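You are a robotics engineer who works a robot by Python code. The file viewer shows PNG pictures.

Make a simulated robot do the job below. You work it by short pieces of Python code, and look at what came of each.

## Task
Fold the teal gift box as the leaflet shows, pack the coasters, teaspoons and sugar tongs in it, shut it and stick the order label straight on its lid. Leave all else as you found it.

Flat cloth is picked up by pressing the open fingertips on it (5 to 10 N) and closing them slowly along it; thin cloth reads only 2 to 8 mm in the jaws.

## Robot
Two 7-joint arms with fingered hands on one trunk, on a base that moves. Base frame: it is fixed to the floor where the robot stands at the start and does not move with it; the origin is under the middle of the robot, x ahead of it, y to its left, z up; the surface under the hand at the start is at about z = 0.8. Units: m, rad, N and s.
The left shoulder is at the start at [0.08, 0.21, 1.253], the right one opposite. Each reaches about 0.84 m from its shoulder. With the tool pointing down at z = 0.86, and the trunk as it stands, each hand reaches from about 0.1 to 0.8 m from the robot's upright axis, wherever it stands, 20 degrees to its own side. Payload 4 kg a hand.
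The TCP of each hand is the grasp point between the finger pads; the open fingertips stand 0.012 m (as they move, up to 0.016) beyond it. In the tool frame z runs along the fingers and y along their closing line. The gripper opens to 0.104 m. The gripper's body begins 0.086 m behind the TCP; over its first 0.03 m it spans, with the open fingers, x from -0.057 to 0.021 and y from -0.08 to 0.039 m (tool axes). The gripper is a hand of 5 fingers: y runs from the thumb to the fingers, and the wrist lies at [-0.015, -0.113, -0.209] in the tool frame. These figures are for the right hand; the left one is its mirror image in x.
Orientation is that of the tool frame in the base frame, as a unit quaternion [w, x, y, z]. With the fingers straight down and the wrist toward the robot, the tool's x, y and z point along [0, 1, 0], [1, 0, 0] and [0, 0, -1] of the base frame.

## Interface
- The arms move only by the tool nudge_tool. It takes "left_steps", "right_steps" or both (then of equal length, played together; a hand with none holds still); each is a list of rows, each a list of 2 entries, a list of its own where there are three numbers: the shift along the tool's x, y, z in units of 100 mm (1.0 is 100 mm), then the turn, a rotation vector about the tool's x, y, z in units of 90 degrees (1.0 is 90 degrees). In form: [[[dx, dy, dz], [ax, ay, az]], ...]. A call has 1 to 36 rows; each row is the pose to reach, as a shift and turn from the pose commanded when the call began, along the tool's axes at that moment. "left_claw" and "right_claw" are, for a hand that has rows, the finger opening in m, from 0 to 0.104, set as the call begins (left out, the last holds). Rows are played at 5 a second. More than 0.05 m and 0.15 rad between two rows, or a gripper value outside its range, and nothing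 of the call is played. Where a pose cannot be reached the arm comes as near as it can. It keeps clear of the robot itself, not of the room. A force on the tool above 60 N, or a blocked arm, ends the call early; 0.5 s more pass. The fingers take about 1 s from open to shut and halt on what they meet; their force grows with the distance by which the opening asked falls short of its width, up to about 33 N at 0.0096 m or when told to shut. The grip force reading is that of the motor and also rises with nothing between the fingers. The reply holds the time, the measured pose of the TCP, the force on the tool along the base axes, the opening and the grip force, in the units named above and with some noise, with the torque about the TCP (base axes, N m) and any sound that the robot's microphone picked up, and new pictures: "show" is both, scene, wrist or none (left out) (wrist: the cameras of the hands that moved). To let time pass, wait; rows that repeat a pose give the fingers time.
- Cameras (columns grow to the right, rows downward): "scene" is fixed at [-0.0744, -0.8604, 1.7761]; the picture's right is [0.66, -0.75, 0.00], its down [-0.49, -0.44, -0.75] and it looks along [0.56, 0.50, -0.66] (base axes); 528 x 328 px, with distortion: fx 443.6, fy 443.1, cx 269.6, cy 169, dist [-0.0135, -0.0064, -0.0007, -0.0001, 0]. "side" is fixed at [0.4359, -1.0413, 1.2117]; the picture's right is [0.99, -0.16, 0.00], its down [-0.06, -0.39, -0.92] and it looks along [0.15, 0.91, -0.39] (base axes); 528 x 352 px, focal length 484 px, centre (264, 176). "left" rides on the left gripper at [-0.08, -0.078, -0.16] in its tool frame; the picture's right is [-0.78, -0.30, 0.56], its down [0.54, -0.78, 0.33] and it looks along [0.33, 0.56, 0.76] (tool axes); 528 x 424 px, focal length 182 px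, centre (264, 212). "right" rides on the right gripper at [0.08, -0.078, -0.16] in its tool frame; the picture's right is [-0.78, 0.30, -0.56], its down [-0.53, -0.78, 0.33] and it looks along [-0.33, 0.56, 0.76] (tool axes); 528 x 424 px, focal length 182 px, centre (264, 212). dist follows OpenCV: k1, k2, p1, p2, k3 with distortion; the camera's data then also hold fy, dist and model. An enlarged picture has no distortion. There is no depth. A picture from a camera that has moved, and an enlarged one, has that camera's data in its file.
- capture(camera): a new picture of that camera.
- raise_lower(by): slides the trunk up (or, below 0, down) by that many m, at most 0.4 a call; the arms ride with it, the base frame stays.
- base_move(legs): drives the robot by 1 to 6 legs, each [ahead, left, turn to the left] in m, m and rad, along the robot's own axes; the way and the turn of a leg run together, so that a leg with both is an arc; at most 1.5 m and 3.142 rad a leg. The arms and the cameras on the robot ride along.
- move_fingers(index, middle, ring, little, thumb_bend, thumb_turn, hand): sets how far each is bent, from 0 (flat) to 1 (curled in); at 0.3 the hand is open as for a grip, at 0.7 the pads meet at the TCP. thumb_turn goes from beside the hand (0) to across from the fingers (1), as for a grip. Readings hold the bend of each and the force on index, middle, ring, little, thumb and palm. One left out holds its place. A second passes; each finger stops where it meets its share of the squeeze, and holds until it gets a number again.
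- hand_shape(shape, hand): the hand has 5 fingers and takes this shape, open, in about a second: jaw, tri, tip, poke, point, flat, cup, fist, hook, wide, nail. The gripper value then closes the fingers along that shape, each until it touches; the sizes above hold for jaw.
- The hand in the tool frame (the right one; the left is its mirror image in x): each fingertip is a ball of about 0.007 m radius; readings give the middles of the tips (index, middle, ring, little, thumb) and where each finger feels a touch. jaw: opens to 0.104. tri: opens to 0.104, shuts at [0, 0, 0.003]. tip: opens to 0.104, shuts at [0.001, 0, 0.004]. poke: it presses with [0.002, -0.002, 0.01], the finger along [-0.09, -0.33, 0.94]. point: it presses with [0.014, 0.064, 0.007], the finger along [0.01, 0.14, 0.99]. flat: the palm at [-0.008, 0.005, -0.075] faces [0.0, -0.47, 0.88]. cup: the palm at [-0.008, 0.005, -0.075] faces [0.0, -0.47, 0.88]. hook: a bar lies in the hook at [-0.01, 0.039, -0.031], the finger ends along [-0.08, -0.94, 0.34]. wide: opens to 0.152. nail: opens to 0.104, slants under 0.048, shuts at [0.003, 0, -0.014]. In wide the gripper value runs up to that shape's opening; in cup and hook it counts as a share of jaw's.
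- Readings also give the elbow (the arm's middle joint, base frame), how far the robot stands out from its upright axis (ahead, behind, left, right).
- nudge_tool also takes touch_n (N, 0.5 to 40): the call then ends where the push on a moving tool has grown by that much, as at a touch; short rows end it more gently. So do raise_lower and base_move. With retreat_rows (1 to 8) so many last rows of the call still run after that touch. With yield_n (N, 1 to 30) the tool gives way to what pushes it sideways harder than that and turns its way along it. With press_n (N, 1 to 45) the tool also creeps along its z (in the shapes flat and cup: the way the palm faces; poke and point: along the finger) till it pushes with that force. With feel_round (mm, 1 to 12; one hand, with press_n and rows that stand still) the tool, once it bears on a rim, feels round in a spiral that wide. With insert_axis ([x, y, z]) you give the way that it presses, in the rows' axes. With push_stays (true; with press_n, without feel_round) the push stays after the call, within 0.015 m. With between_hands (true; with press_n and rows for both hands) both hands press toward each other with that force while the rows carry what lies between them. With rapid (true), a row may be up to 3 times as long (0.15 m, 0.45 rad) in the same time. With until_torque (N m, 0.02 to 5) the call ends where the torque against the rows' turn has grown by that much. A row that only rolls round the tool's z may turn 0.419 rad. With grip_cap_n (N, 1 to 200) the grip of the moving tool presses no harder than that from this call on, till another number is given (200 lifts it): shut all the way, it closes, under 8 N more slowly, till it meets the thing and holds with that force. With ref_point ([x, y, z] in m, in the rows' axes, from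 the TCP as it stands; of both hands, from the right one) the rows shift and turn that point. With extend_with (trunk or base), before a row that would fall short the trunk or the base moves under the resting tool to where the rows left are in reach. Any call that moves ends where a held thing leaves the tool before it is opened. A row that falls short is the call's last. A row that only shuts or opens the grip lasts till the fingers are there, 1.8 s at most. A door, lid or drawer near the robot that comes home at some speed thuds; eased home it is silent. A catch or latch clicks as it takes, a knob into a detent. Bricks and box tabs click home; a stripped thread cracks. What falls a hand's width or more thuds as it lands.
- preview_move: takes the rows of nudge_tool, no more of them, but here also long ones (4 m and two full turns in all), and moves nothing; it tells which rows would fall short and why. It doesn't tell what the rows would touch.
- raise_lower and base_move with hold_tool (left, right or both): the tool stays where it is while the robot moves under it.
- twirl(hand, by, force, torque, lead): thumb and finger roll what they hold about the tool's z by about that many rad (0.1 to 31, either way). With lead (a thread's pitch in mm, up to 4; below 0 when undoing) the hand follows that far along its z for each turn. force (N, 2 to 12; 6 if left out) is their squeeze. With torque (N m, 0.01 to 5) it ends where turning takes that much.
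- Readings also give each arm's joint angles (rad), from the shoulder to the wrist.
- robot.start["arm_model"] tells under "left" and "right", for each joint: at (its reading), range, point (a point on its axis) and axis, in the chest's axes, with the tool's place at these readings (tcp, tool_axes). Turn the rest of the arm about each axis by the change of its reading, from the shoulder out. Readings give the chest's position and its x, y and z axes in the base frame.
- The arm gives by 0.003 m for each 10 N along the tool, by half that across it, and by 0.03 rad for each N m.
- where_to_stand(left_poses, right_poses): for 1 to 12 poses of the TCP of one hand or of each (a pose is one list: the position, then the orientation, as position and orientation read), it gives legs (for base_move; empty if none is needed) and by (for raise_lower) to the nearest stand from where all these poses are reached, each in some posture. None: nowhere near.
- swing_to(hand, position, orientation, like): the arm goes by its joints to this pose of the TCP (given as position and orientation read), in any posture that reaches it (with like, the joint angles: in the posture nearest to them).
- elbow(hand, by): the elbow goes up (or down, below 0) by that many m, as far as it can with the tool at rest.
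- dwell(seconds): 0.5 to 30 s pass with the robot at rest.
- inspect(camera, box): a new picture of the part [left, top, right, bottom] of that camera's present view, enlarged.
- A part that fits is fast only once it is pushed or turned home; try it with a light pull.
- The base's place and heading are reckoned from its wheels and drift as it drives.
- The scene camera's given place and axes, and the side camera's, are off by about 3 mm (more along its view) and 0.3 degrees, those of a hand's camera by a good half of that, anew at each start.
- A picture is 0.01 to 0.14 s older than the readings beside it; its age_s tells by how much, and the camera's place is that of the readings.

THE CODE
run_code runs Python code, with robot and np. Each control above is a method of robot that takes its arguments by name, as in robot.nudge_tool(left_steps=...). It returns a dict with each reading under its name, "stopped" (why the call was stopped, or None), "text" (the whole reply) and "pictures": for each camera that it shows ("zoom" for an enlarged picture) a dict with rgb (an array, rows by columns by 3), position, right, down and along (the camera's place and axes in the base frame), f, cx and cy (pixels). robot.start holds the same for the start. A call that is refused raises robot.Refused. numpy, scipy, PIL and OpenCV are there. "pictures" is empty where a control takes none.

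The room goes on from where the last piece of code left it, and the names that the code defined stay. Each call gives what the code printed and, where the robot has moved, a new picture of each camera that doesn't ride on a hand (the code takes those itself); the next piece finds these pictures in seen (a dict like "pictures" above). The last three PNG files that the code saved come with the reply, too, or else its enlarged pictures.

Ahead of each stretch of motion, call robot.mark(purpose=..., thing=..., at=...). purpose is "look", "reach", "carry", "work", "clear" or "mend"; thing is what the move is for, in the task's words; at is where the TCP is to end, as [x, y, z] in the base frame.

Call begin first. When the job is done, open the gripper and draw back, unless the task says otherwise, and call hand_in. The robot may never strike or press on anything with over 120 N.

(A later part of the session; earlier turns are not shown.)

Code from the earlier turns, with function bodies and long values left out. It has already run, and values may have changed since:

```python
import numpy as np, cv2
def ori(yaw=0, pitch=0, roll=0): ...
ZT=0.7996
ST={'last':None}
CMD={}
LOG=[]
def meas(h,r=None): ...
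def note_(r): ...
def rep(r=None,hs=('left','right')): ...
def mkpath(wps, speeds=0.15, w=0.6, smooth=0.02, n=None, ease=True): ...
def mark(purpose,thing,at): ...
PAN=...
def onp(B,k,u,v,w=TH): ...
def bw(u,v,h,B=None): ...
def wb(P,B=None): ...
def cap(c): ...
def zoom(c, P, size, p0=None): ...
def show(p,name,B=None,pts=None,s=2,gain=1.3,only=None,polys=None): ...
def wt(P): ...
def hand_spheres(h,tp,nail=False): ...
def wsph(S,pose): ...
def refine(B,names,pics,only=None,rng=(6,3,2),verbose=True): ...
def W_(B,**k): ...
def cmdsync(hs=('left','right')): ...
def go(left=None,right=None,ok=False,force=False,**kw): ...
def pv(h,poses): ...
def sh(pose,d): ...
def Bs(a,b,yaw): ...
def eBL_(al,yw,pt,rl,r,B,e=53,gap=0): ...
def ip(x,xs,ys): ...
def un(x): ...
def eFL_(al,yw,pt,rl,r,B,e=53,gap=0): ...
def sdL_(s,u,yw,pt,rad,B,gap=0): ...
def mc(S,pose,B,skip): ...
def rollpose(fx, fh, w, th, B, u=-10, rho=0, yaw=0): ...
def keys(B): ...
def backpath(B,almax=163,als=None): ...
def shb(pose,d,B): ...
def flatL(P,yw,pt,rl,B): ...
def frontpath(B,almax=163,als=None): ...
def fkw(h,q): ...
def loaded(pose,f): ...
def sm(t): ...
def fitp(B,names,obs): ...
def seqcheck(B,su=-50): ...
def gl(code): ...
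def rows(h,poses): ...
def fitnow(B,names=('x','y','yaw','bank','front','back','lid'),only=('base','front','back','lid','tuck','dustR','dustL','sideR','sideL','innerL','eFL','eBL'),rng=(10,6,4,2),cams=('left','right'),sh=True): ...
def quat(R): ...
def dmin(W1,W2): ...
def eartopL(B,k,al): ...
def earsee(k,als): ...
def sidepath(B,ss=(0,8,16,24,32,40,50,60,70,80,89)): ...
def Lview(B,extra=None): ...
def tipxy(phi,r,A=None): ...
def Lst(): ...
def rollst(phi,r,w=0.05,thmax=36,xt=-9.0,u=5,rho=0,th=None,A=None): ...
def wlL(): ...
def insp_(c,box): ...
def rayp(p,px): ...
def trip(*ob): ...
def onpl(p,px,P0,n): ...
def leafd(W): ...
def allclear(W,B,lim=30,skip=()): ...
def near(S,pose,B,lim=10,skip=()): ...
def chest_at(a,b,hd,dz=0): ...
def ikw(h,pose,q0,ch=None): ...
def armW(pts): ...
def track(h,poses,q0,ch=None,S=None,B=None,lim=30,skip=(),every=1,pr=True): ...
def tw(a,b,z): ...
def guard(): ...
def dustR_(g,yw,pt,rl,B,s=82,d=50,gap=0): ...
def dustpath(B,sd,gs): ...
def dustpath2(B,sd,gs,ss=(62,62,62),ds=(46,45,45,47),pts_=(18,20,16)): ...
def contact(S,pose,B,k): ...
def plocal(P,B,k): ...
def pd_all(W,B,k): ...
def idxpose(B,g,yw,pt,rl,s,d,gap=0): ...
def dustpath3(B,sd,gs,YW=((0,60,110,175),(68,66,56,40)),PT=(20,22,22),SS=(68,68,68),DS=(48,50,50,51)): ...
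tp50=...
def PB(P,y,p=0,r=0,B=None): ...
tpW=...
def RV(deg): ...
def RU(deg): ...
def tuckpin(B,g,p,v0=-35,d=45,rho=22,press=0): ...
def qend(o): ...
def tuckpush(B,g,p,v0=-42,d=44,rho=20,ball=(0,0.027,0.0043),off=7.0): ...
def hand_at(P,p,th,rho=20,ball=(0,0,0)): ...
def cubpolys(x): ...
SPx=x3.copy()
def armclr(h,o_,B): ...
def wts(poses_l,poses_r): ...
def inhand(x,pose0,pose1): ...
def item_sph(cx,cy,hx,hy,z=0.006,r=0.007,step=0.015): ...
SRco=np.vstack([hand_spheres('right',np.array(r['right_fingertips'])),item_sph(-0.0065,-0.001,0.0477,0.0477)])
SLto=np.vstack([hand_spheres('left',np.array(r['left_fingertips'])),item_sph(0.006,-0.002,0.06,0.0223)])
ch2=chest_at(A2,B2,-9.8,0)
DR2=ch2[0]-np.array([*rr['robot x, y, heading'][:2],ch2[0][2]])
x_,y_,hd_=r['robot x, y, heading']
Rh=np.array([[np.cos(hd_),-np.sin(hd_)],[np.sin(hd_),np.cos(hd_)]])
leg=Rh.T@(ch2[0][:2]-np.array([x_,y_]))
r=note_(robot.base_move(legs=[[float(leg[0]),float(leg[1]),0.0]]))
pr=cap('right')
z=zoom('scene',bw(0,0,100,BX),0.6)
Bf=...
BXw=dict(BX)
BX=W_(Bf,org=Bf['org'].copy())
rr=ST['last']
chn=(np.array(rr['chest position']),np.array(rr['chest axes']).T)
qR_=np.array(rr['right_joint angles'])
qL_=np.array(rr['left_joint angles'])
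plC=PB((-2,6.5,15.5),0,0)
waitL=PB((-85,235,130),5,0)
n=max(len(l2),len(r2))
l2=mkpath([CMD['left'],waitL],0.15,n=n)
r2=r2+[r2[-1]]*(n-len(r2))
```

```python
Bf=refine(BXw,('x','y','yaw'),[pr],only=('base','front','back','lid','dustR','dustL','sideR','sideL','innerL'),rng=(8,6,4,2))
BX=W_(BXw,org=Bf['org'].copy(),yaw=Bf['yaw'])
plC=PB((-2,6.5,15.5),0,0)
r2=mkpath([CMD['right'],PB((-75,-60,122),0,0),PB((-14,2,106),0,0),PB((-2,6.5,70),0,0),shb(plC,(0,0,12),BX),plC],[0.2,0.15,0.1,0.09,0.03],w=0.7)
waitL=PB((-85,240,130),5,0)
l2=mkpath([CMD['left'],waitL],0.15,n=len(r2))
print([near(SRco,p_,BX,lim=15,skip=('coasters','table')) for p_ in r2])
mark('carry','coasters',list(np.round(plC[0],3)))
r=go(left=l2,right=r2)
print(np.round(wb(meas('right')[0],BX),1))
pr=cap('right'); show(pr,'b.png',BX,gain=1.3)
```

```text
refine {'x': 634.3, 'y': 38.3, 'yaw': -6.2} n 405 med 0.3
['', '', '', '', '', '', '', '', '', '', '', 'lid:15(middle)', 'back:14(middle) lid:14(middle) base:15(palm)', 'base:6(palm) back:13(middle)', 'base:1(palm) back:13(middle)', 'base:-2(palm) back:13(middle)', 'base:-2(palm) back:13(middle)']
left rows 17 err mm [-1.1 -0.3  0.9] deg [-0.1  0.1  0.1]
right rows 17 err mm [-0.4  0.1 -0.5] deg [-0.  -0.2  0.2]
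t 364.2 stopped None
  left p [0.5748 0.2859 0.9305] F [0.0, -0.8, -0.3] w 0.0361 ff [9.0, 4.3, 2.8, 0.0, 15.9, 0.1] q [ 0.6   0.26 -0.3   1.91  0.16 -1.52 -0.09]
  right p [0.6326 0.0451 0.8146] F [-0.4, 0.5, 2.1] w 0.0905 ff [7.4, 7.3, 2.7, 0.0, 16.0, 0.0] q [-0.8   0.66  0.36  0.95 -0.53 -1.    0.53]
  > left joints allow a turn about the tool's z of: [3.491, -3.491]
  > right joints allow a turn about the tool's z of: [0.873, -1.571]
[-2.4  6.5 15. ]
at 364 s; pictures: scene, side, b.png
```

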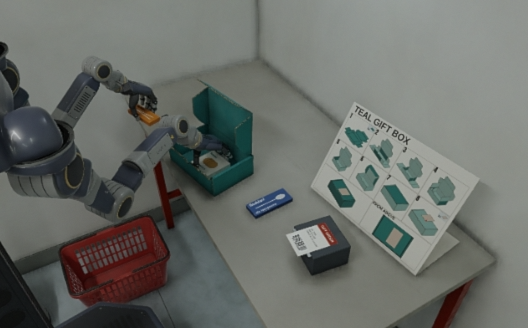

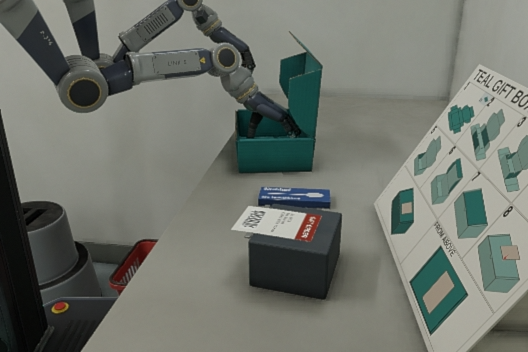

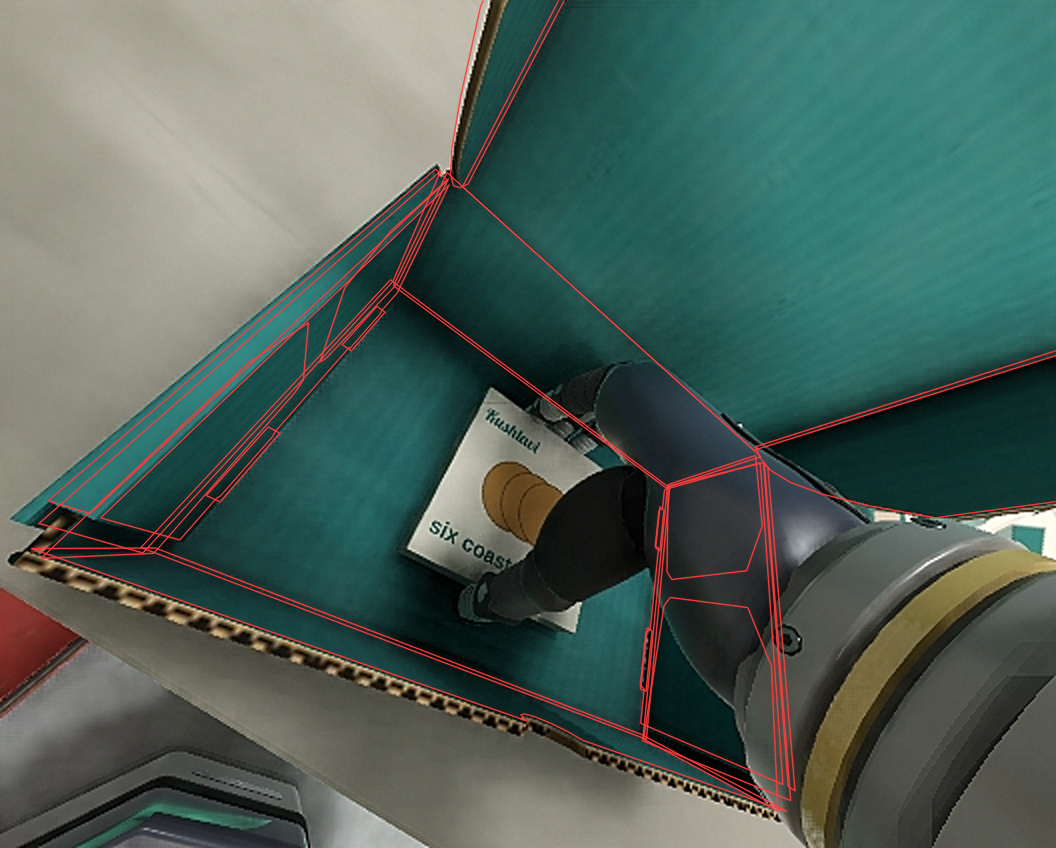

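```python
off=BX['org']-BXw['org']
SP2=SPx.copy(); SP2[:2]+=off[:2]
gS=(np.array([SP2[0],SP2[1],ZT+0.0132]),ori(np.degrees(SP2[2])+90,0,0)); gS=(gS[0]+gS[1]@np.array([0.006,0,0]),gS[1])
tp103=tpW.copy(); tp103[:4,1]+=0.008; tp103[4,1]-=0.008; SR103=hand_spheres('right',tp103)
c0=CMD['right']
wps=[c0,shb(c0,(-1,0,55),BX),PB((-16,0,104),2,0),PB((-66,-60,120),16,0),PB((-58,-190,122),48,0),sh(gS,(-0.008,0.006,0.075)),sh(gS,(0,0,0.022)),gS]
r2=mkpath(wps,[0.1,0.13,0.17,0.22,0.2,0.12,0.05],w=0.72)
qR_=np.array(r['right_joint angles'])
o=track('right',r2,qR_,ch=chn,S=SR103,B=BX,lim=22,skip=('table','spoons'))
print([round(dmin(wsph(SLto,CMD['left']),wsph(SR103,b_))) for b_ in r2], len(r2))
print(pv('right',r2))
```

```text
[0.587 0.242 0.818] [-0.8   0.66  0.37  0.95 -0.53 -1.    0.53]  base:5(index) front:10(thumb) back:11(middle) lid:17(middle)
[0.586 0.242 0.828] [-0.8   0.67  0.37  0.98 -0.52 -1.03  0.51]  front:11(thumb) back:12(middle) lid:13(middle) base:15(index)
[0.586 0.242 0.846] [-0.81  0.68  0.37  1.03 -0.52 -1.09  0.49]  front:12(thumb) lid:14(middle) back:15(middle)
[0.584 0.241 0.866] [-0.82  0.69  0.37  1.09 -0.5  -1.14  0.46]  front:12(thumb) lid:17(middle) back:20(ring)
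[0.579 0.235 0.887] [-0.82  0.68  0.37  1.17 -0.48 -1.21  0.4 ]  front:12(thumb)
[0.568 0.22  0.903] [-0.82  0.63  0.38  1.3  -0.42 -1.27  0.29]  front:20(thumb)
[0.554 0.193 0.912] [-0.81  0.56  0.39  1.46 -0.31 -1.33  0.14]  
[0.545 0.165 0.918] [-0.76  0.49  0.41  1.57 -0.18 -1.37 -0.04]  dustR:20(little)
[0.547 0.133 0.92 ] [-0.68  0.46  0.44  1.63 -0.03 -1.42 -0.27]  dustR:10(little)
[0.556 0.101 0.921] [-0.56  0.47  0.47  1.62  0.11 -1.49 -0.52]  dustR:12(ring)
[0.565 0.069 0.921] [-0.45  0.51  0.49  1.58  0.22 -1.57 -0.76]  dustR:22(middle)
[0.576 0.043 0.919] [-0.34  0.56  0.5   1.5   0.29 -1.65 -0.96]  
[0.594 0.025 0.913] [-0.23  0.64  0.49  1.36  0.33 -1.7  -1.16]  
[0.613 0.01  0.905] [-0.14  0.73  0.46  1.17  0.34 -1.73 -1.34]  
[ 0.632 -0.002  0.896] [-0.05  0.83  0.42  0.96  0.34 -1.74 -1.51]  
[ 0.648 -0.013  0.884] [ 0.02  0.92  0.39  0.75  0.34 -1.7  -1.65]  
[ 0.657 -0.018  0.864] [ 0.06  0.97  0.38  0.59  0.33 -1.64 -1.73]  
[ 0.66  -0.019  0.844] [ 0.08  0.99  0.37  0.48  0.32 -1.57 -1.77]  
[ 0.662 -0.02   0.829] [ 0.1   1.01  0.37  0.4   0.32 -1.51 -1.8 ]  
[ 0.662 -0.02   0.819] [ 0.11  1.01  0.37  0.35  0.32 -1.47 -1.82]  
[ 0.662 -0.02   0.814] [ 0.11  1.02  0.37  0.32  0.32 -1.45 -1.83]  
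[ 0.662 -0.02   0.813] [ 0.12  1.02  0.37  0.31  0.32 -1.45 -1.83]  
[90, 86, 74, 61, 52, 54, 75, 109, 156, 205, 254, 297, 335, 354, 369, 383, 390, 394, 397, 399, 400, 400] 22
['every row is in reach']
at 364 s; pictures: scene, side
```

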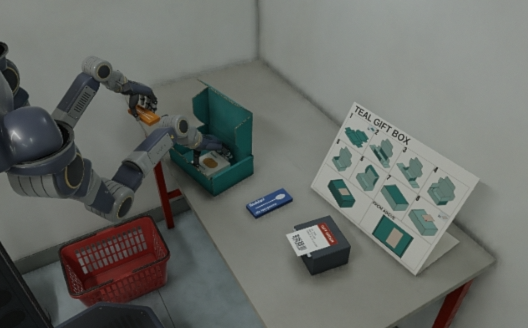

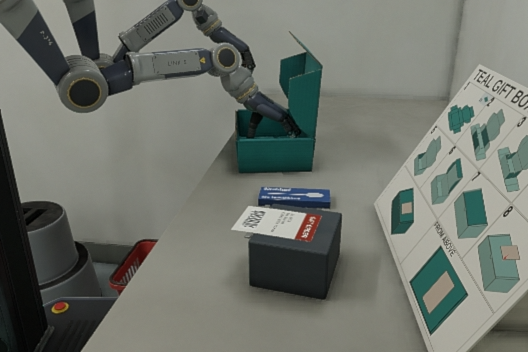

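```python
gS=(np.array([SP2[0],SP2[1],ZT+0.0134]),ori(np.degrees(SP2[2])+90,0,0)); gS=(gS[0]+gS[1]@np.array([0.010,0,0]),gS[1])
wps=[c0,shb(c0,(0,0,55),BX),PB((-12,0,106),2,0),PB((-80,-58,120),14,0),PB((-76,-190,122),46,0),sh(gS,(-0.010,0.004,0.075)),sh(gS,(0,0,0.022)),gS]
r2=mkpath(wps,[0.1,0.13,0.19,0.22,0.2,0.12,0.05],w=0.72)
print([near(SR103,p_,BX,lim=20,skip=('table','spoons','coasters')) for p_ in r2])
mark('reach','teaspoons',list(np.round(gS[0],3)))
r=go(right=[c0,c0]+r2,right_claw=0.102)
zS=zoom('right',(SP2[0],SP2[1],0.81),0.22); show(zS,'a.png',None,polys=cubpolys(SP2),gain=1.2)
z=zoom('scene',bw(0,0,60,BX),0.5); show(z,'b.png',None)
```

```text
['base:5(index) front:10(thumb) back:11(middle) lid:17(middle)', 'front:11(thumb) back:12(middle) lid:13(middle) base:16(index)', 'front:12(thumb) lid:13(middle) back:15(middle)', 'front:13(thumb) lid:16(middle) back:19(ring)', 'front:15(thumb)', '', '', '', '', '', '', '', '', '', '', '', '', '', '', '', '', '']
right rows 24 err mm [1.4 0.7 0.8] deg [-0.  -0.3  0.1]
t 371.2 stopped None
  right p [ 0.62   -0.2256  0.8138] F [0.5, 0.6, 0.0] w 0.1039 ff [0.0, 0.0, 0.0, 0.1, 0.0, 0.1] q [ 0.09  0.97  0.36  0.42  0.34 -1.49 -1.81]
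  > right joints allow a turn about the tool's z of: [3.316, -0.175]
at 371 s; pictures: scene, side, a.png, b.png
```

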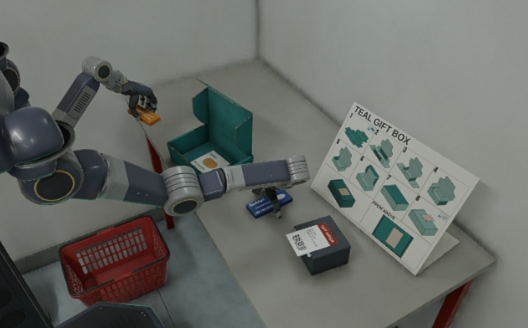

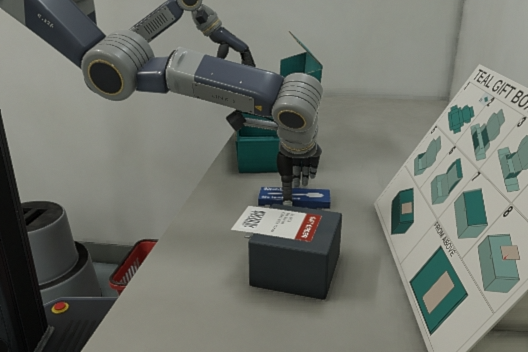

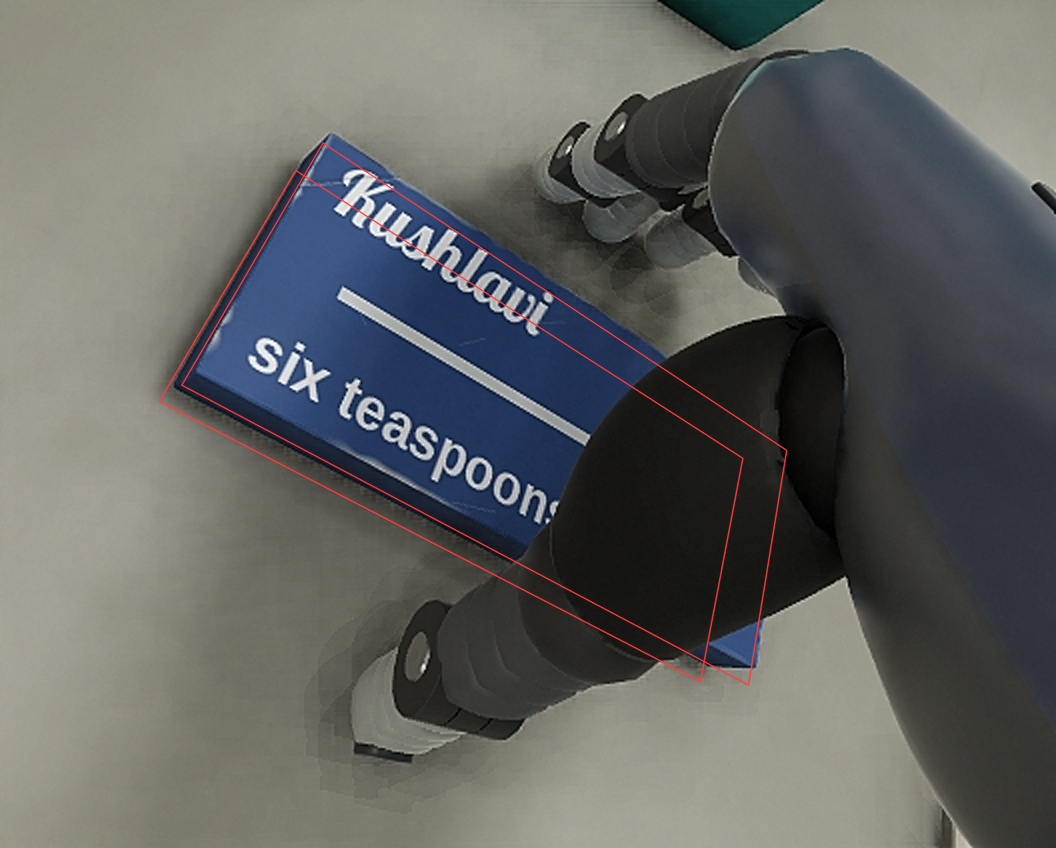

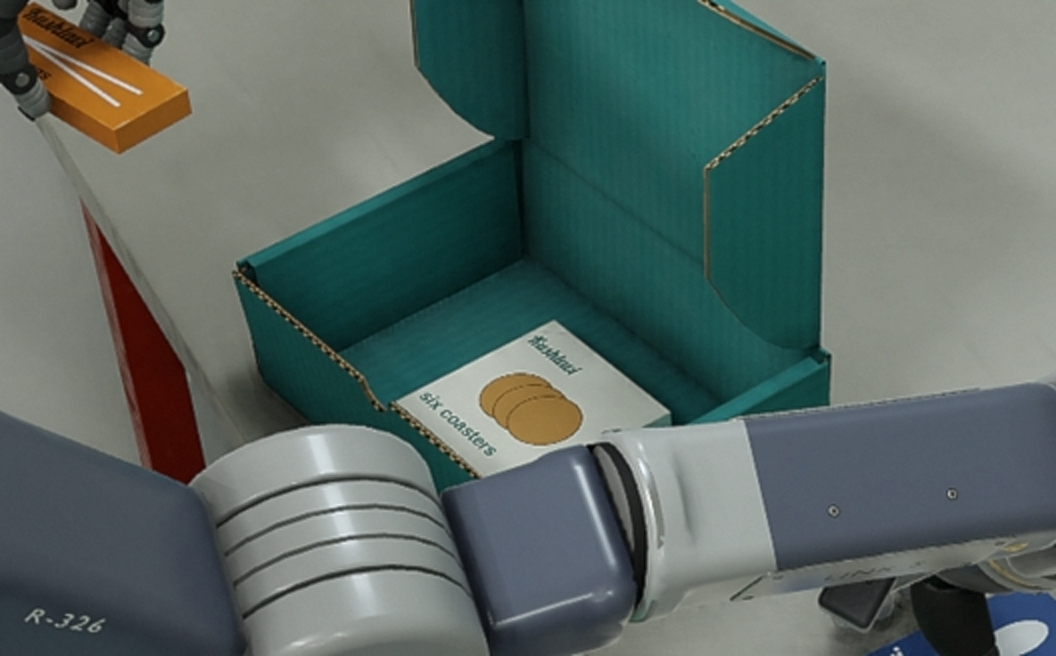

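```python
gS2=(gS[0]+gS[1]@np.array([0,0.0025,0.0012]),gS[1])
r=go(right=[gS2]*6,right_claw=0.0,grip_cap_n=16)
print(r['right_fingertips'],r.get('right_touch'))
zH=meas('right')[0][2]-ZT
if r['right_grip_width']>0.04 and r['right_finger forces'][4]>5:
    mark('carry','teaspoons',list(np.round(bw(-3,10,30,BX),3)))
    r=go(right=mkpath([gS2,sh(gS2,(-0.004,0.002,0.045))],0.06,n=5))
    SRsp=np.vstack([hand_spheres('right',np.array(r['right_fingertips'])),item_sph(-0.0105,0.0,0.067,0.0273)])
    m_=meas('right')
    SPh=np.array([0,0,0,0.134,0.0546,0.0148])
    def toolcub(pose,c,L,Wd,Hh,zb):
        f=lambda a,b,t: pose[0]+pose[1]@np.array([c[0]+a*L/2,c[1]+b*Wd/2,zb-t*Hh])
        return [np.array([f(-1,-1,t),f(1,-1,t),f(1,1,t),f(-1,1,t),f(-1,-1,t)]) for t in (0,1)]
    zS=zoom('right',m_[0],0.22); show(zS,'a.png',None,polys=toolcub(m_,(-0.0105,0),0.134,0.0546,0.0148,zH),gain=1.2)
print(zH)
```

```text
right rows 6 err mm [ 0.4 -0.6  0.9] deg [-0.  -0.3  0.1]
t 372.9 stopped None
  right p [ 0.6197 -0.2245  0.8127] F [0.0, 0.4, 0.1] w 0.0642 ff [0.1, 0.3, 0.0, 0.1, 0.0, 0.0] q [ 0.09  0.97  0.36  0.42  0.35 -1.48 -1.81]
  > right joints allow a turn about the tool's z of: [3.316, -0.175]
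[[0.0061, 0.0356, 0.0048], [-0.0106, 0.0345, 0.0043], [-0.0268, 0.0362, 0.0], [-0.043, 0.043, -0.0121], [0.0007, -0.0418, 0.0028]] None
0.0131
at 373 s; pictures: scene, side
```

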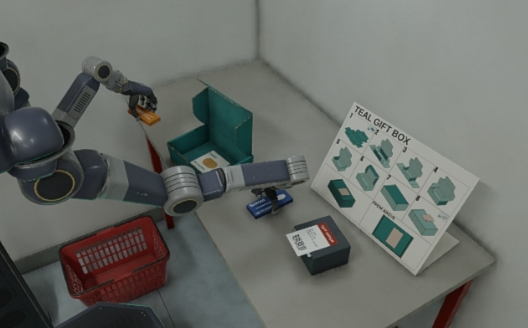

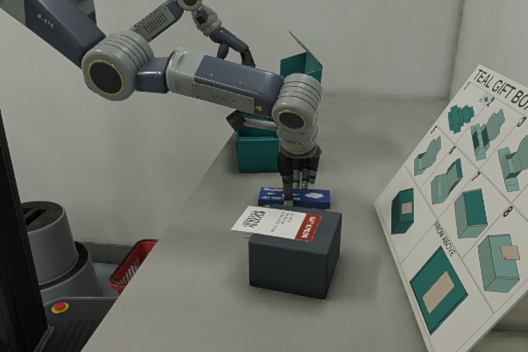

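```python
r=go(right=[gS2]*4)
print(r['right_fingertips'],r.get('right_touch'))
zH=meas('right')[0][2]-ZT
def toolcub(pose,c,L,Wd,Hh,zb):
    f=lambda a,b,t: pose[0]+pose[1]@np.array([c[0]+a*L/2,c[1]+b*Wd/2,zb-t*Hh])
    return [np.array([f(-1,-1,t),f(1,-1,t),f(1,1,t),f(-1,1,t),f(-1,-1,t)]) for t in (0,1)]
if r['right_grip_width']>0.04 and r['right_finger forces'][4]>5:
    mark('carry','teaspoons',list(np.round(bw(-3,10,30,BX),3)))
    r=go(right=mkpath([gS2,sh(gS2,(-0.004,0.002,0.045))],0.06,n=5))
    SRsp=np.vstack([hand_spheres('right',np.array(r['right_fingertips'])),item_sph(-0.0105,0.0,0.067,0.0273)])
m_=meas('right')
zS=zoom('right',m_[0],0.22); show(zS,'a.png',None,polys=toolcub(m_,(-0.0105,0),0.134,0.0546,0.0148,zH),gain=1.2)
print(zH)
```

```text
right rows 4 err mm [ 0.3 -0.5  0.7] deg [-0.  -0.2  0.1]
t 374.3 stopped None
  right p [ 0.6196 -0.2244  0.8125] F [-0.5, 0.5, 0.1] w 0.048 ff [9.4, 3.9, 2.5, 0.0, 15.6, 0.0] q [ 0.09  0.97  0.36  0.42  0.35 -1.48 -1.81]
  > right joints allow a turn about the tool's z of: [3.316, -0.175]
[[0.0053, 0.0283, 0.0038], [-0.0107, 0.0289, 0.0039], [-0.0278, 0.0283, -0.0001], [-0.042, 0.0395, -0.0106], [0.002, -0.0362, 0.0032]] [[0.0058, 0.024, 0.0032], [-0.0111, 0.0228, 0.0045], [-0.0284, 0.0226, -0.0002], None, [0.0006, -0.031, 0.0031]]
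right rows 5 err mm [ 0.3 -0.3 -0.2] deg [-0.  -0.2  0.1]
t 375.8 stopped None
  right p [ 0.6156 -0.2222  0.8566] F [-0.2, 1.0, -1.4] w 0.0478 ff [9.0, 3.9, 3.0, 0.0, 16.0, 0.1] q [ 0.06  0.94  0.36  0.62  0.35 -1.63 -1.73]
  > right joints allow a turn about the tool's z of: [3.491, -0.349]
0.012900000000000023
at 376 s; pictures: scene, side, a.png
```

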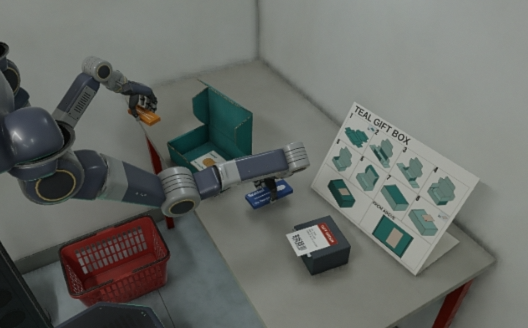

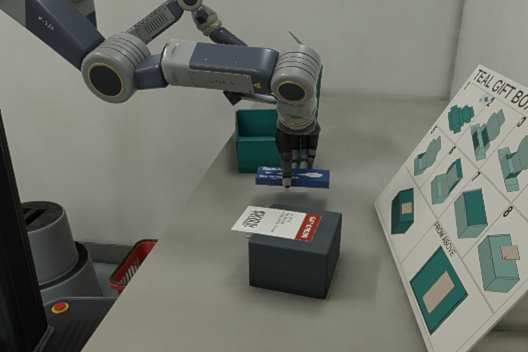

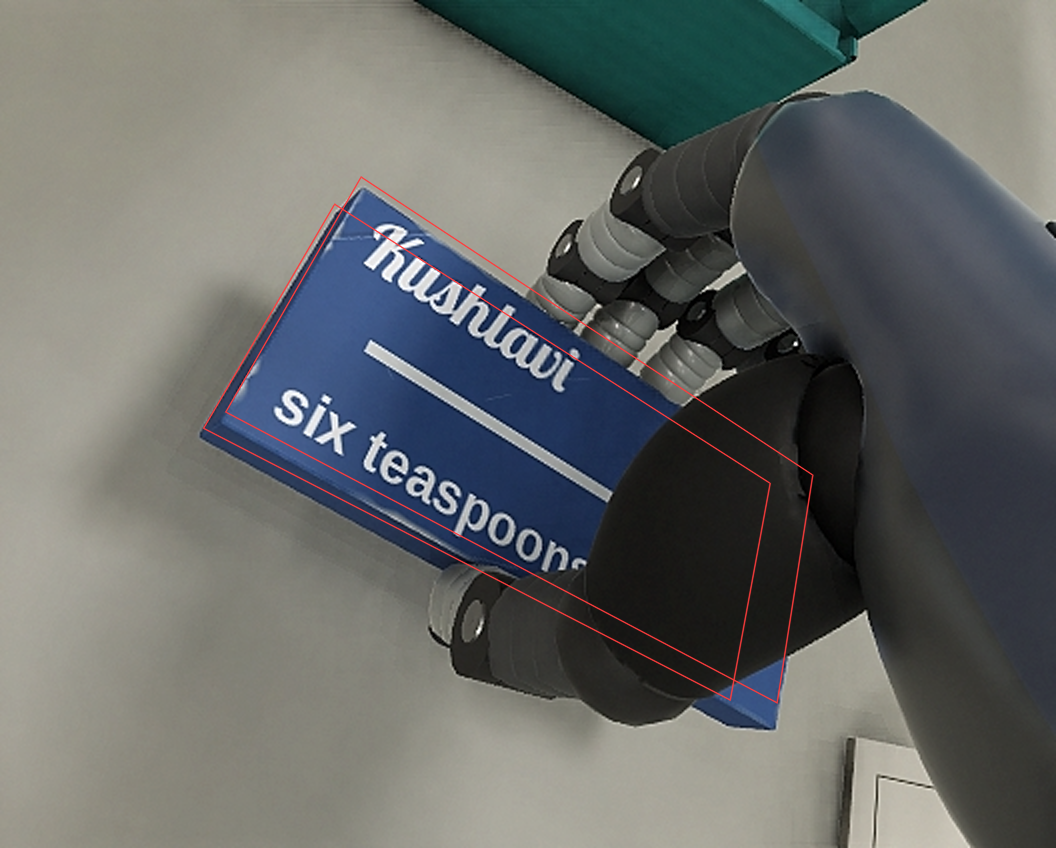

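```python
SRsp=np.vstack([hand_spheres('right',np.array(r['right_fingertips'])),item_sph(-0.0105,-0.004,0.067,0.0273)])
plS=PB((1,10,29.3),0,0)
c0=CMD['right']
wps=[c0,PB((-40,-232,110),62,0),PB((-78,-170,122),38,0),PB((-70,-45,120),10,0),PB((-12,8,106),0,0),shb(plS,(0,0,45),BX),shb(plS,(0,0,12),BX),plS]
r2=mkpath(wps,[0.16,0.2,0.2,0.16,0.1,0.09,0.03],w=0.72)
print([near(SRsp,p_,BX,lim=25,skip=('table','spoons','coasters')) for p_ in r2])
print([round(dmin(wsph(SLto,CMD['left']),wsph(SRsp,b_))) for b_ in r2], len(r2))
r=go(right=r2)
print(np.round(wb(meas('right')[0],BX),1))
pr=cap('right'); show(pr,'b.png',BX,gain=1.3)
```

```text
['', '', '', '', '', '', '', '', '', '', '', '', '', '', 'lid:24(middle)', 'lid:22(middle) back:23(middle)', 'back:21(middle) lid:21(middle) base:22(palm)', 'base:15(palm) back:21(middle) lid:22(middle)', 'base:12(palm) back:20(middle) lid:23(middle)', 'base:12(palm) back:20(middle) lid:23(middle)']
[398, 390, 378, 357, 332, 296, 254, 205, 153, 103, 68, 49, 44, 51, 61, 71, 79, 83, 85, 85] 20
right rows 20 err mm [-0.4 -0.4  0.9] deg [-0.2  0.2  0.1]
t 380.3 stopped None
  right p [0.636  0.0478 0.8298] F [0.2, -0.4, 1.2] w 0.0476 ff [9.7, 3.9, 2.6, 0.0, 15.9, 0.0] q [-0.8   0.68  0.35  0.96 -0.52 -1.04  0.53]
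  > right joints allow a turn about the tool's z of: [0.873, -1.571]
[ 0.7  9.6 30.2]
at 380 s; pictures: scene, side, b.png
```

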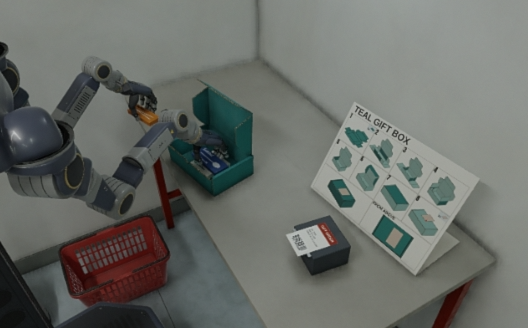

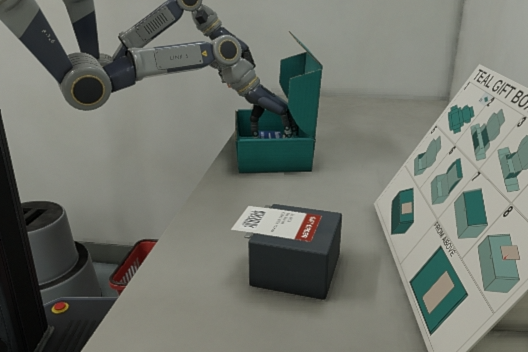

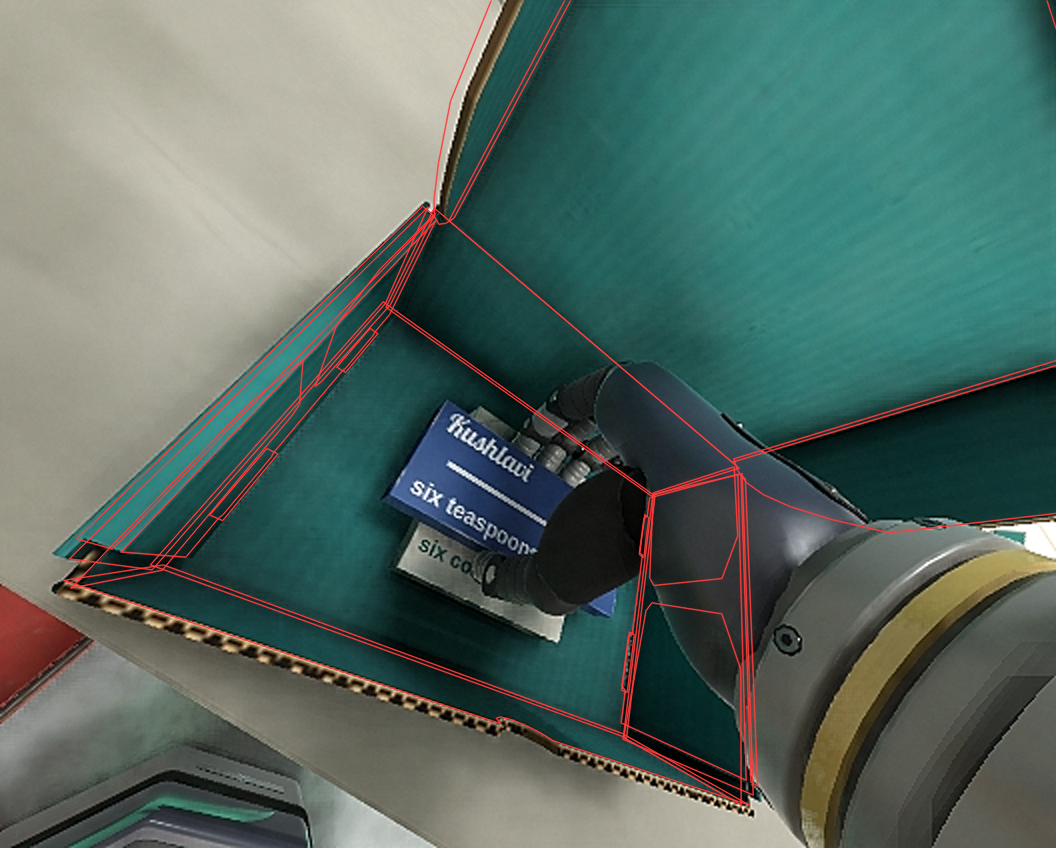

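```python
tp72=tp50.copy(); tp72[:4,1]+=0.011; tp72[4,1]-=0.011; SR72=hand_spheres('right',tp72*[-1,1,1])
c0=CMD['right']; cl0=CMD['left']
waitR=PB((-85,-150,185),12,5)
ra=[c0,c0]+mkpath([c0,shb(c0,(0,0,42),BX),PB((-14,4,106),1,0),PB((-72,-60,135),6,2),waitR],[0.1,0.13,0.2,0.2],w=0.72)
plT=PB((-1,-6,43.9),0,0)
lb=mkpath([cl0,PB((-84,150,126),2,0),PB((-66,35,118),0,0),PB((-12,-4,106),0,0),shb(plT,(0,0,36),BX),shb(plT,(0,0,12),BX),plT],[0.2,0.2,0.14,0.1,0.08,0.03],w=0.72)
k=7
la=[cl0]*k+lb; ra=ra+[ra[-1]]*(len(la)-len(ra))
print(len(la),[round(dmin(wsph(SLto,a_),wsph(SR72,b_))) for a_,b_ in zip(la,ra)])
print([near(SLto,p_,BX,lim=25,skip=('table','spoons','coasters','tongs')) for p_ in lb])
print([near(SR72,p_,BX,lim=25,skip=('table','spoons','coasters','tongs')) for p_ in ra[:14]])
qL_=np.array([l for l in LOG if 'left_joint angles' in l][-1]['left_joint angles']); qR_=np.array(r['right_joint angles'])
oL=track('left',la,qL_,ch=chn,pr=False); oR=track('right',ra,qR_,ch=chn,pr=False)
print([round(dmin(armW(a_[2]),armW(b_[2]))) for a_,b_ in zip(oL,oR)], qend(oL), qend(oR))
```

```text
23 [85, 85, 84, 77, 66, 55, 47, 47, 50, 50, 53, 54, 49, 39, 44, 29, 20, 20, 25, 30, 32, 33, 33]
['', '', '', '', '', '', '', '', '', '', '', '', '', '', '', '']
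['back:13(middle) lid:15(middle) base:15(index)', 'back:13(middle) lid:15(middle) base:15(index)', 'back:14(middle) lid:14(middle) base:18(index)', 'lid:14(middle) back:15(middle)', 'lid:16(middle) back:22(middle)', 'lid:20(middle)', '', '', '', '', '', '', '', '']
[178, 178, 177, 174, 170, 167, 168, 178, 187, 188, 189, 187, 173, 152, 136, 130, 132, 138, 145, 149, 151, 152, 152] [ 0.04208786  0.50200029 -0.5802084   1.32523665 -0.0961841  -1.21361706  0.62512255] [-0.6477627   0.43084665  0.4710028   1.91317431 -0.10199339 -1.56491248 -0.16886451]
at 380 s; pictures: none, as the robot has not moved
```

```python
waitR=PB((-88,-205,180),14,5)
ra=[c0,c0]+mkpath([c0,shb(c0,(0,0,42),BX),PB((-14,4,106),1,0),PB((-76,-66,135),6,2),waitR],[0.1,0.13,0.2,0.22],w=0.72)
k=8
la=[cl0]*k+lb; ra=ra+[ra[-1]]*(len(la)-len(ra))
print(len(la),[round(dmin(wsph(SLto,a_),wsph(SR72,b_))) for a_,b_ in zip(la,ra)])
print([near(SR72,p_,BX,lim=25,skip=('table','spoons','coasters','tongs')) for p_ in ra[:14]])
mark('carry','sugar tongs',list(np.round(plT[0],3)))
r=go(left=la,right=ra,right_claw=0.07)
print(np.round(wb(meas('left')[0],BX),1))
pl=cap('left'); show(pl,'b.png',BX,gain=1.4)
```

```text
24 [85, 85, 83, 75, 63, 52, 46, 58, 83, 107, 123, 135, 129, 104, 82, 76, 83, 73, 69, 71, 74, 75, 75, 75]
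['back:13(middle) lid:15(middle) base:15(index)', 'back:13(middle) lid:15(middle) base:15(index)', 'back:14(middle) lid:14(middle) base:18(index)', 'lid:14(middle) back:16(middle)', 'lid:16(middle) back:25(middle)', 'lid:23(middle)', '', '', '', '', '', '', '', '']
left rows 24 err mm [ 1.  -3.   2.1] deg [-0.1 -0.2  0.2]
right rows 24 err mm [0.3 1.4 0. ] deg [-0.1  0.2  0. ]
t 386.3 stopped None
  left p [0.6337 0.0295 0.8456] F [0.7, -0.1, 2.9] w 0.0362 ff [9.0, 5.0, 3.1, 0.0, 17.1, 0.0] q [ 0.05  0.5  -0.58  1.34 -0.1  -1.22  0.63]
  right p [ 0.5248 -0.1545  0.9796] F [0.6, 0.4, -0.3] w 0.0695 ff [0.1, 0.0, 0.0, 0.1, 0.0, 0.0] q [-0.53  0.4   0.54  1.95  0.03 -1.6  -0.34]
  > left joints allow a turn about the tool's z of: [2.094, -1.745]
  > right joints allow a turn about the tool's z of: [3.665, -3.491]
[ 0.4 -8.8 46. ]
at 386 s; pictures: scene, side, b.png
```

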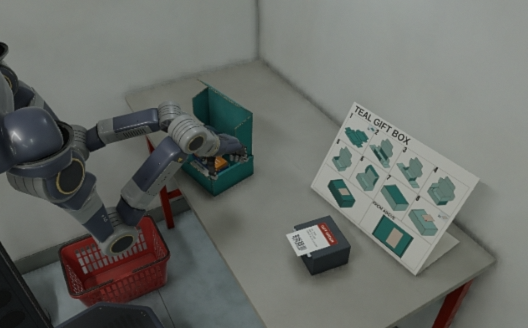

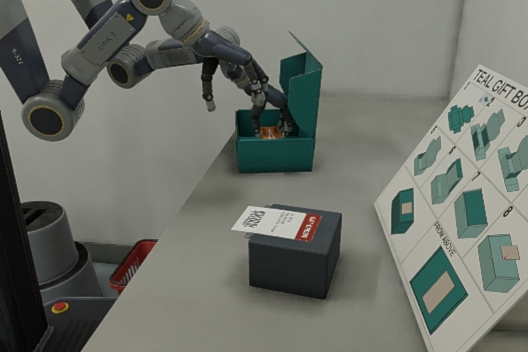

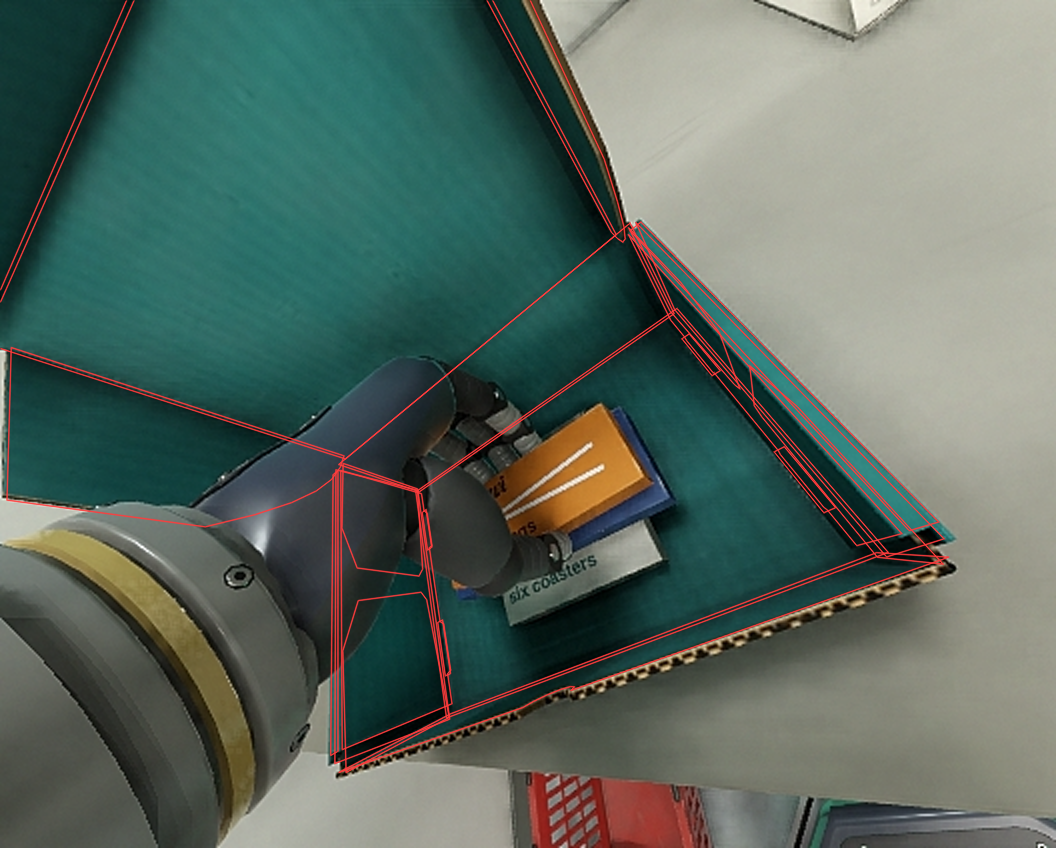

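```python
Bf=refine(BX,('x','y','yaw'),[pl],only=('base','front','back','sideR','innerR','stripR','lid'),rng=(6,4,2))
print([np.round(wb(onp(BX,'stripL',0,v_,0),BX),1) for v_ in (min(p[1] for p in PAN['stripL'][3]),max(p[1] for p in PAN['stripL'][3]))])
tpR=np.array(r['right_fingertips']); print(tpR)
THB=tpR[4].copy(); FIN=(tpR[0]+tpR[1])/2
SRth=hand_spheres('right',tpR)
def Bcl(beta,g,back=86): return W_(BX,back=back,lid=beta+90-back,tuck=g)
def closepose(beta,g,d,p=None,v0=25,back=86,pmin=4,fgap=0.0,lag=0):
    B=Bcl(beta,g,back)
    P=onp(B,'tuck',307+d,v0,-7+lag)
    def mk(p):
        R=ori(BX['yaw'],p,0); return (P-R@THB,R)
    if p is None:
        lo,hi=-60,70
        for i in range(30):
            mid=(lo+hi)/2; q_=mk(mid)
            w_=plocal(q_[0]+q_[1]@FIN,B,'lid')[0][2]*1000
            if w_>-7-fgap: lo=mid
            else: hi=mid
        p=max(pmin,mid)
    return mk(p),p
tab=[(-3,50),(-3,62),(-2,75),(1,86),(7,93),(15,97),(25,99),(36,101),(47,103),(56,104),(61,105),(65,105),(69,103),(72,101)]
cp=[]
for be,g in tab:
    q_,p=closepose(be,g,45)
    d=50-7*np.radians((be+g-47)-(p-4))
    q_,p=closepose(be,g,d); cp.append(q_)
    B=Bcl(be,g)
    print(be,g,'d',round(d),'p',round(p),'tcp',np.round(wb(q_[0],BX)),'tip',np.round(wb(onp(B,'tuck',374,0,0),BX)),'s_f',round(plocal(q_[0]+q_[1]@FIN,B,'lid')[0][0]*1000-152),near(SRth,q_,B,lim=15))
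print(np.round(wb(onp(BX,'front',-152,50,2.5),BX),1))
o=track('right',cp,np.array(r['right_joint angles']),ch=chn)
```

```text
refine {'x': 634.5, 'y': 38.5, 'yaw': -6.5} n 170 med 0.26
[array([  0., 123.,  76.]), array([  0. , 117. ,  76.2])]
[[ 0.0055  0.0412  0.0036]
 [-0.0107  0.0427  0.0029]
 [-0.0271  0.0437  0.0006]
 [-0.0434  0.0431 -0.0131]
 [-0.0001 -0.043   0.0031]]
-3 50 d 50 p 4 tcp [104.  25. 275.] tip [ 44.  -0. 275.] s_f 204 tuck:-0(thumb)
-3 62 d 49 p 4 tcp [ 98.  25. 267.] tip [ 36.  -0. 264.] s_f 195 tuck:-0(thumb)
-2 75 d 47 p 4 tcp [ 90.  25. 256.] tip [ 26.  -0. 249.] s_f 184 tuck:0(thumb)
1 86 d 45 p 4 tcp [ 80.  25. 245.] tip [ 15.  -0. 234.] s_f 171 tuck:0(thumb)
7 93 d 44 p 4 tcp [ 64.  25. 234.] tip [ -1.  -0. 217.] s_f 156 tuck:-0(thumb)
15 97 d 42 p 4 tcp [ 45.  25. 221.] tip [-18.  -0. 200.] s_f 142 tuck:0(thumb)
25 99 d 41 p 4 tcp [ 23.  25. 204.] tip [-37.  -0. 178.] s_f 126 tuck:0(thumb)
36 101 d 39 p 4 tcp [  3.  25. 182.] tip [-53.  -0. 151.] s_f 111 tuck:0(thumb)
47 103 d 37 p 4 tcp [-12.  25. 157.] tip [-64.  -0. 122.] s_f 97 tuck:0(thumb) lid:14(thumb)
56 104 d 36 p 4 tcp [-22.  25. 135.] tip [-68.  -0.  98.] s_f 87 tuck:0(thumb) lid:6(index)
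61 105 d 36 p 4 tcp [-25.  25. 122.] tip [-69.  -0.  84.] s_f 82 tuck:-0(thumb) lid:0(index)
65 105 d 36 p 7 tcp [-28.  25. 114.] tip [-69.  -0.  74.] s_f 82 lid:-1(index) tuck:0(thumb)
69 103 d 37 p 12 tcp [-32.  25. 106.] tip [-71.  -0.  63.] s_f 83 lid:-1(index) tuck:-0(thumb)
72 101 d 37 p 15 tcp [-35.  25. 100.] tip [-72.  -0.  55.] s_f 85 lid:-1(index) tuck:0(thumb) front:8(thumb)
[-84.2  50.   73.8]
[0.687 0.282 1.074] [-0.65  1.29  0.29  0.68 -0.57 -1.27  0.39]  
[0.68  0.281 1.066] [-0.66  1.25  0.29  0.73 -0.56 -1.28  0.38]  
[0.673 0.279 1.056] [-0.68  1.21  0.29  0.78 -0.56 -1.29  0.38]  
[0.663 0.277 1.045] [-0.7   1.15  0.3   0.85 -0.56 -1.3   0.38]  
[0.647 0.274 1.034] [-0.73  1.09  0.3   0.94 -0.56 -1.32  0.38]  
[0.629 0.27  1.021] [-0.76  1.01  0.3   1.04 -0.55 -1.35  0.38]  
[0.607 0.265 1.004] [-0.8   0.93  0.3   1.13 -0.55 -1.36  0.39]  
[0.588 0.261 0.982] [-0.83  0.84  0.31  1.21 -0.55 -1.36  0.42]  
[0.573 0.258 0.957] [-0.86  0.76  0.31  1.25 -0.55 -1.33  0.45]  
[0.564 0.256 0.935] [-0.88  0.7   0.31  1.27 -0.54 -1.3   0.48]  
[0.56  0.255 0.921] [-0.89  0.67  0.31  1.26 -0.54 -1.27  0.5 ]  
[0.557 0.255 0.913] [-0.9   0.61  0.3   1.29 -0.57 -1.21  0.55]  
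[0.553 0.254 0.906] [-0.93  0.55  0.28  1.33 -0.62 -1.14  0.62]  
[0.551 0.253 0.9  ] [-0.94  0.5   0.27  1.34 -0.67 -1.08  0.68]
at 386 s; pictures: none, as the robot has not moved
```

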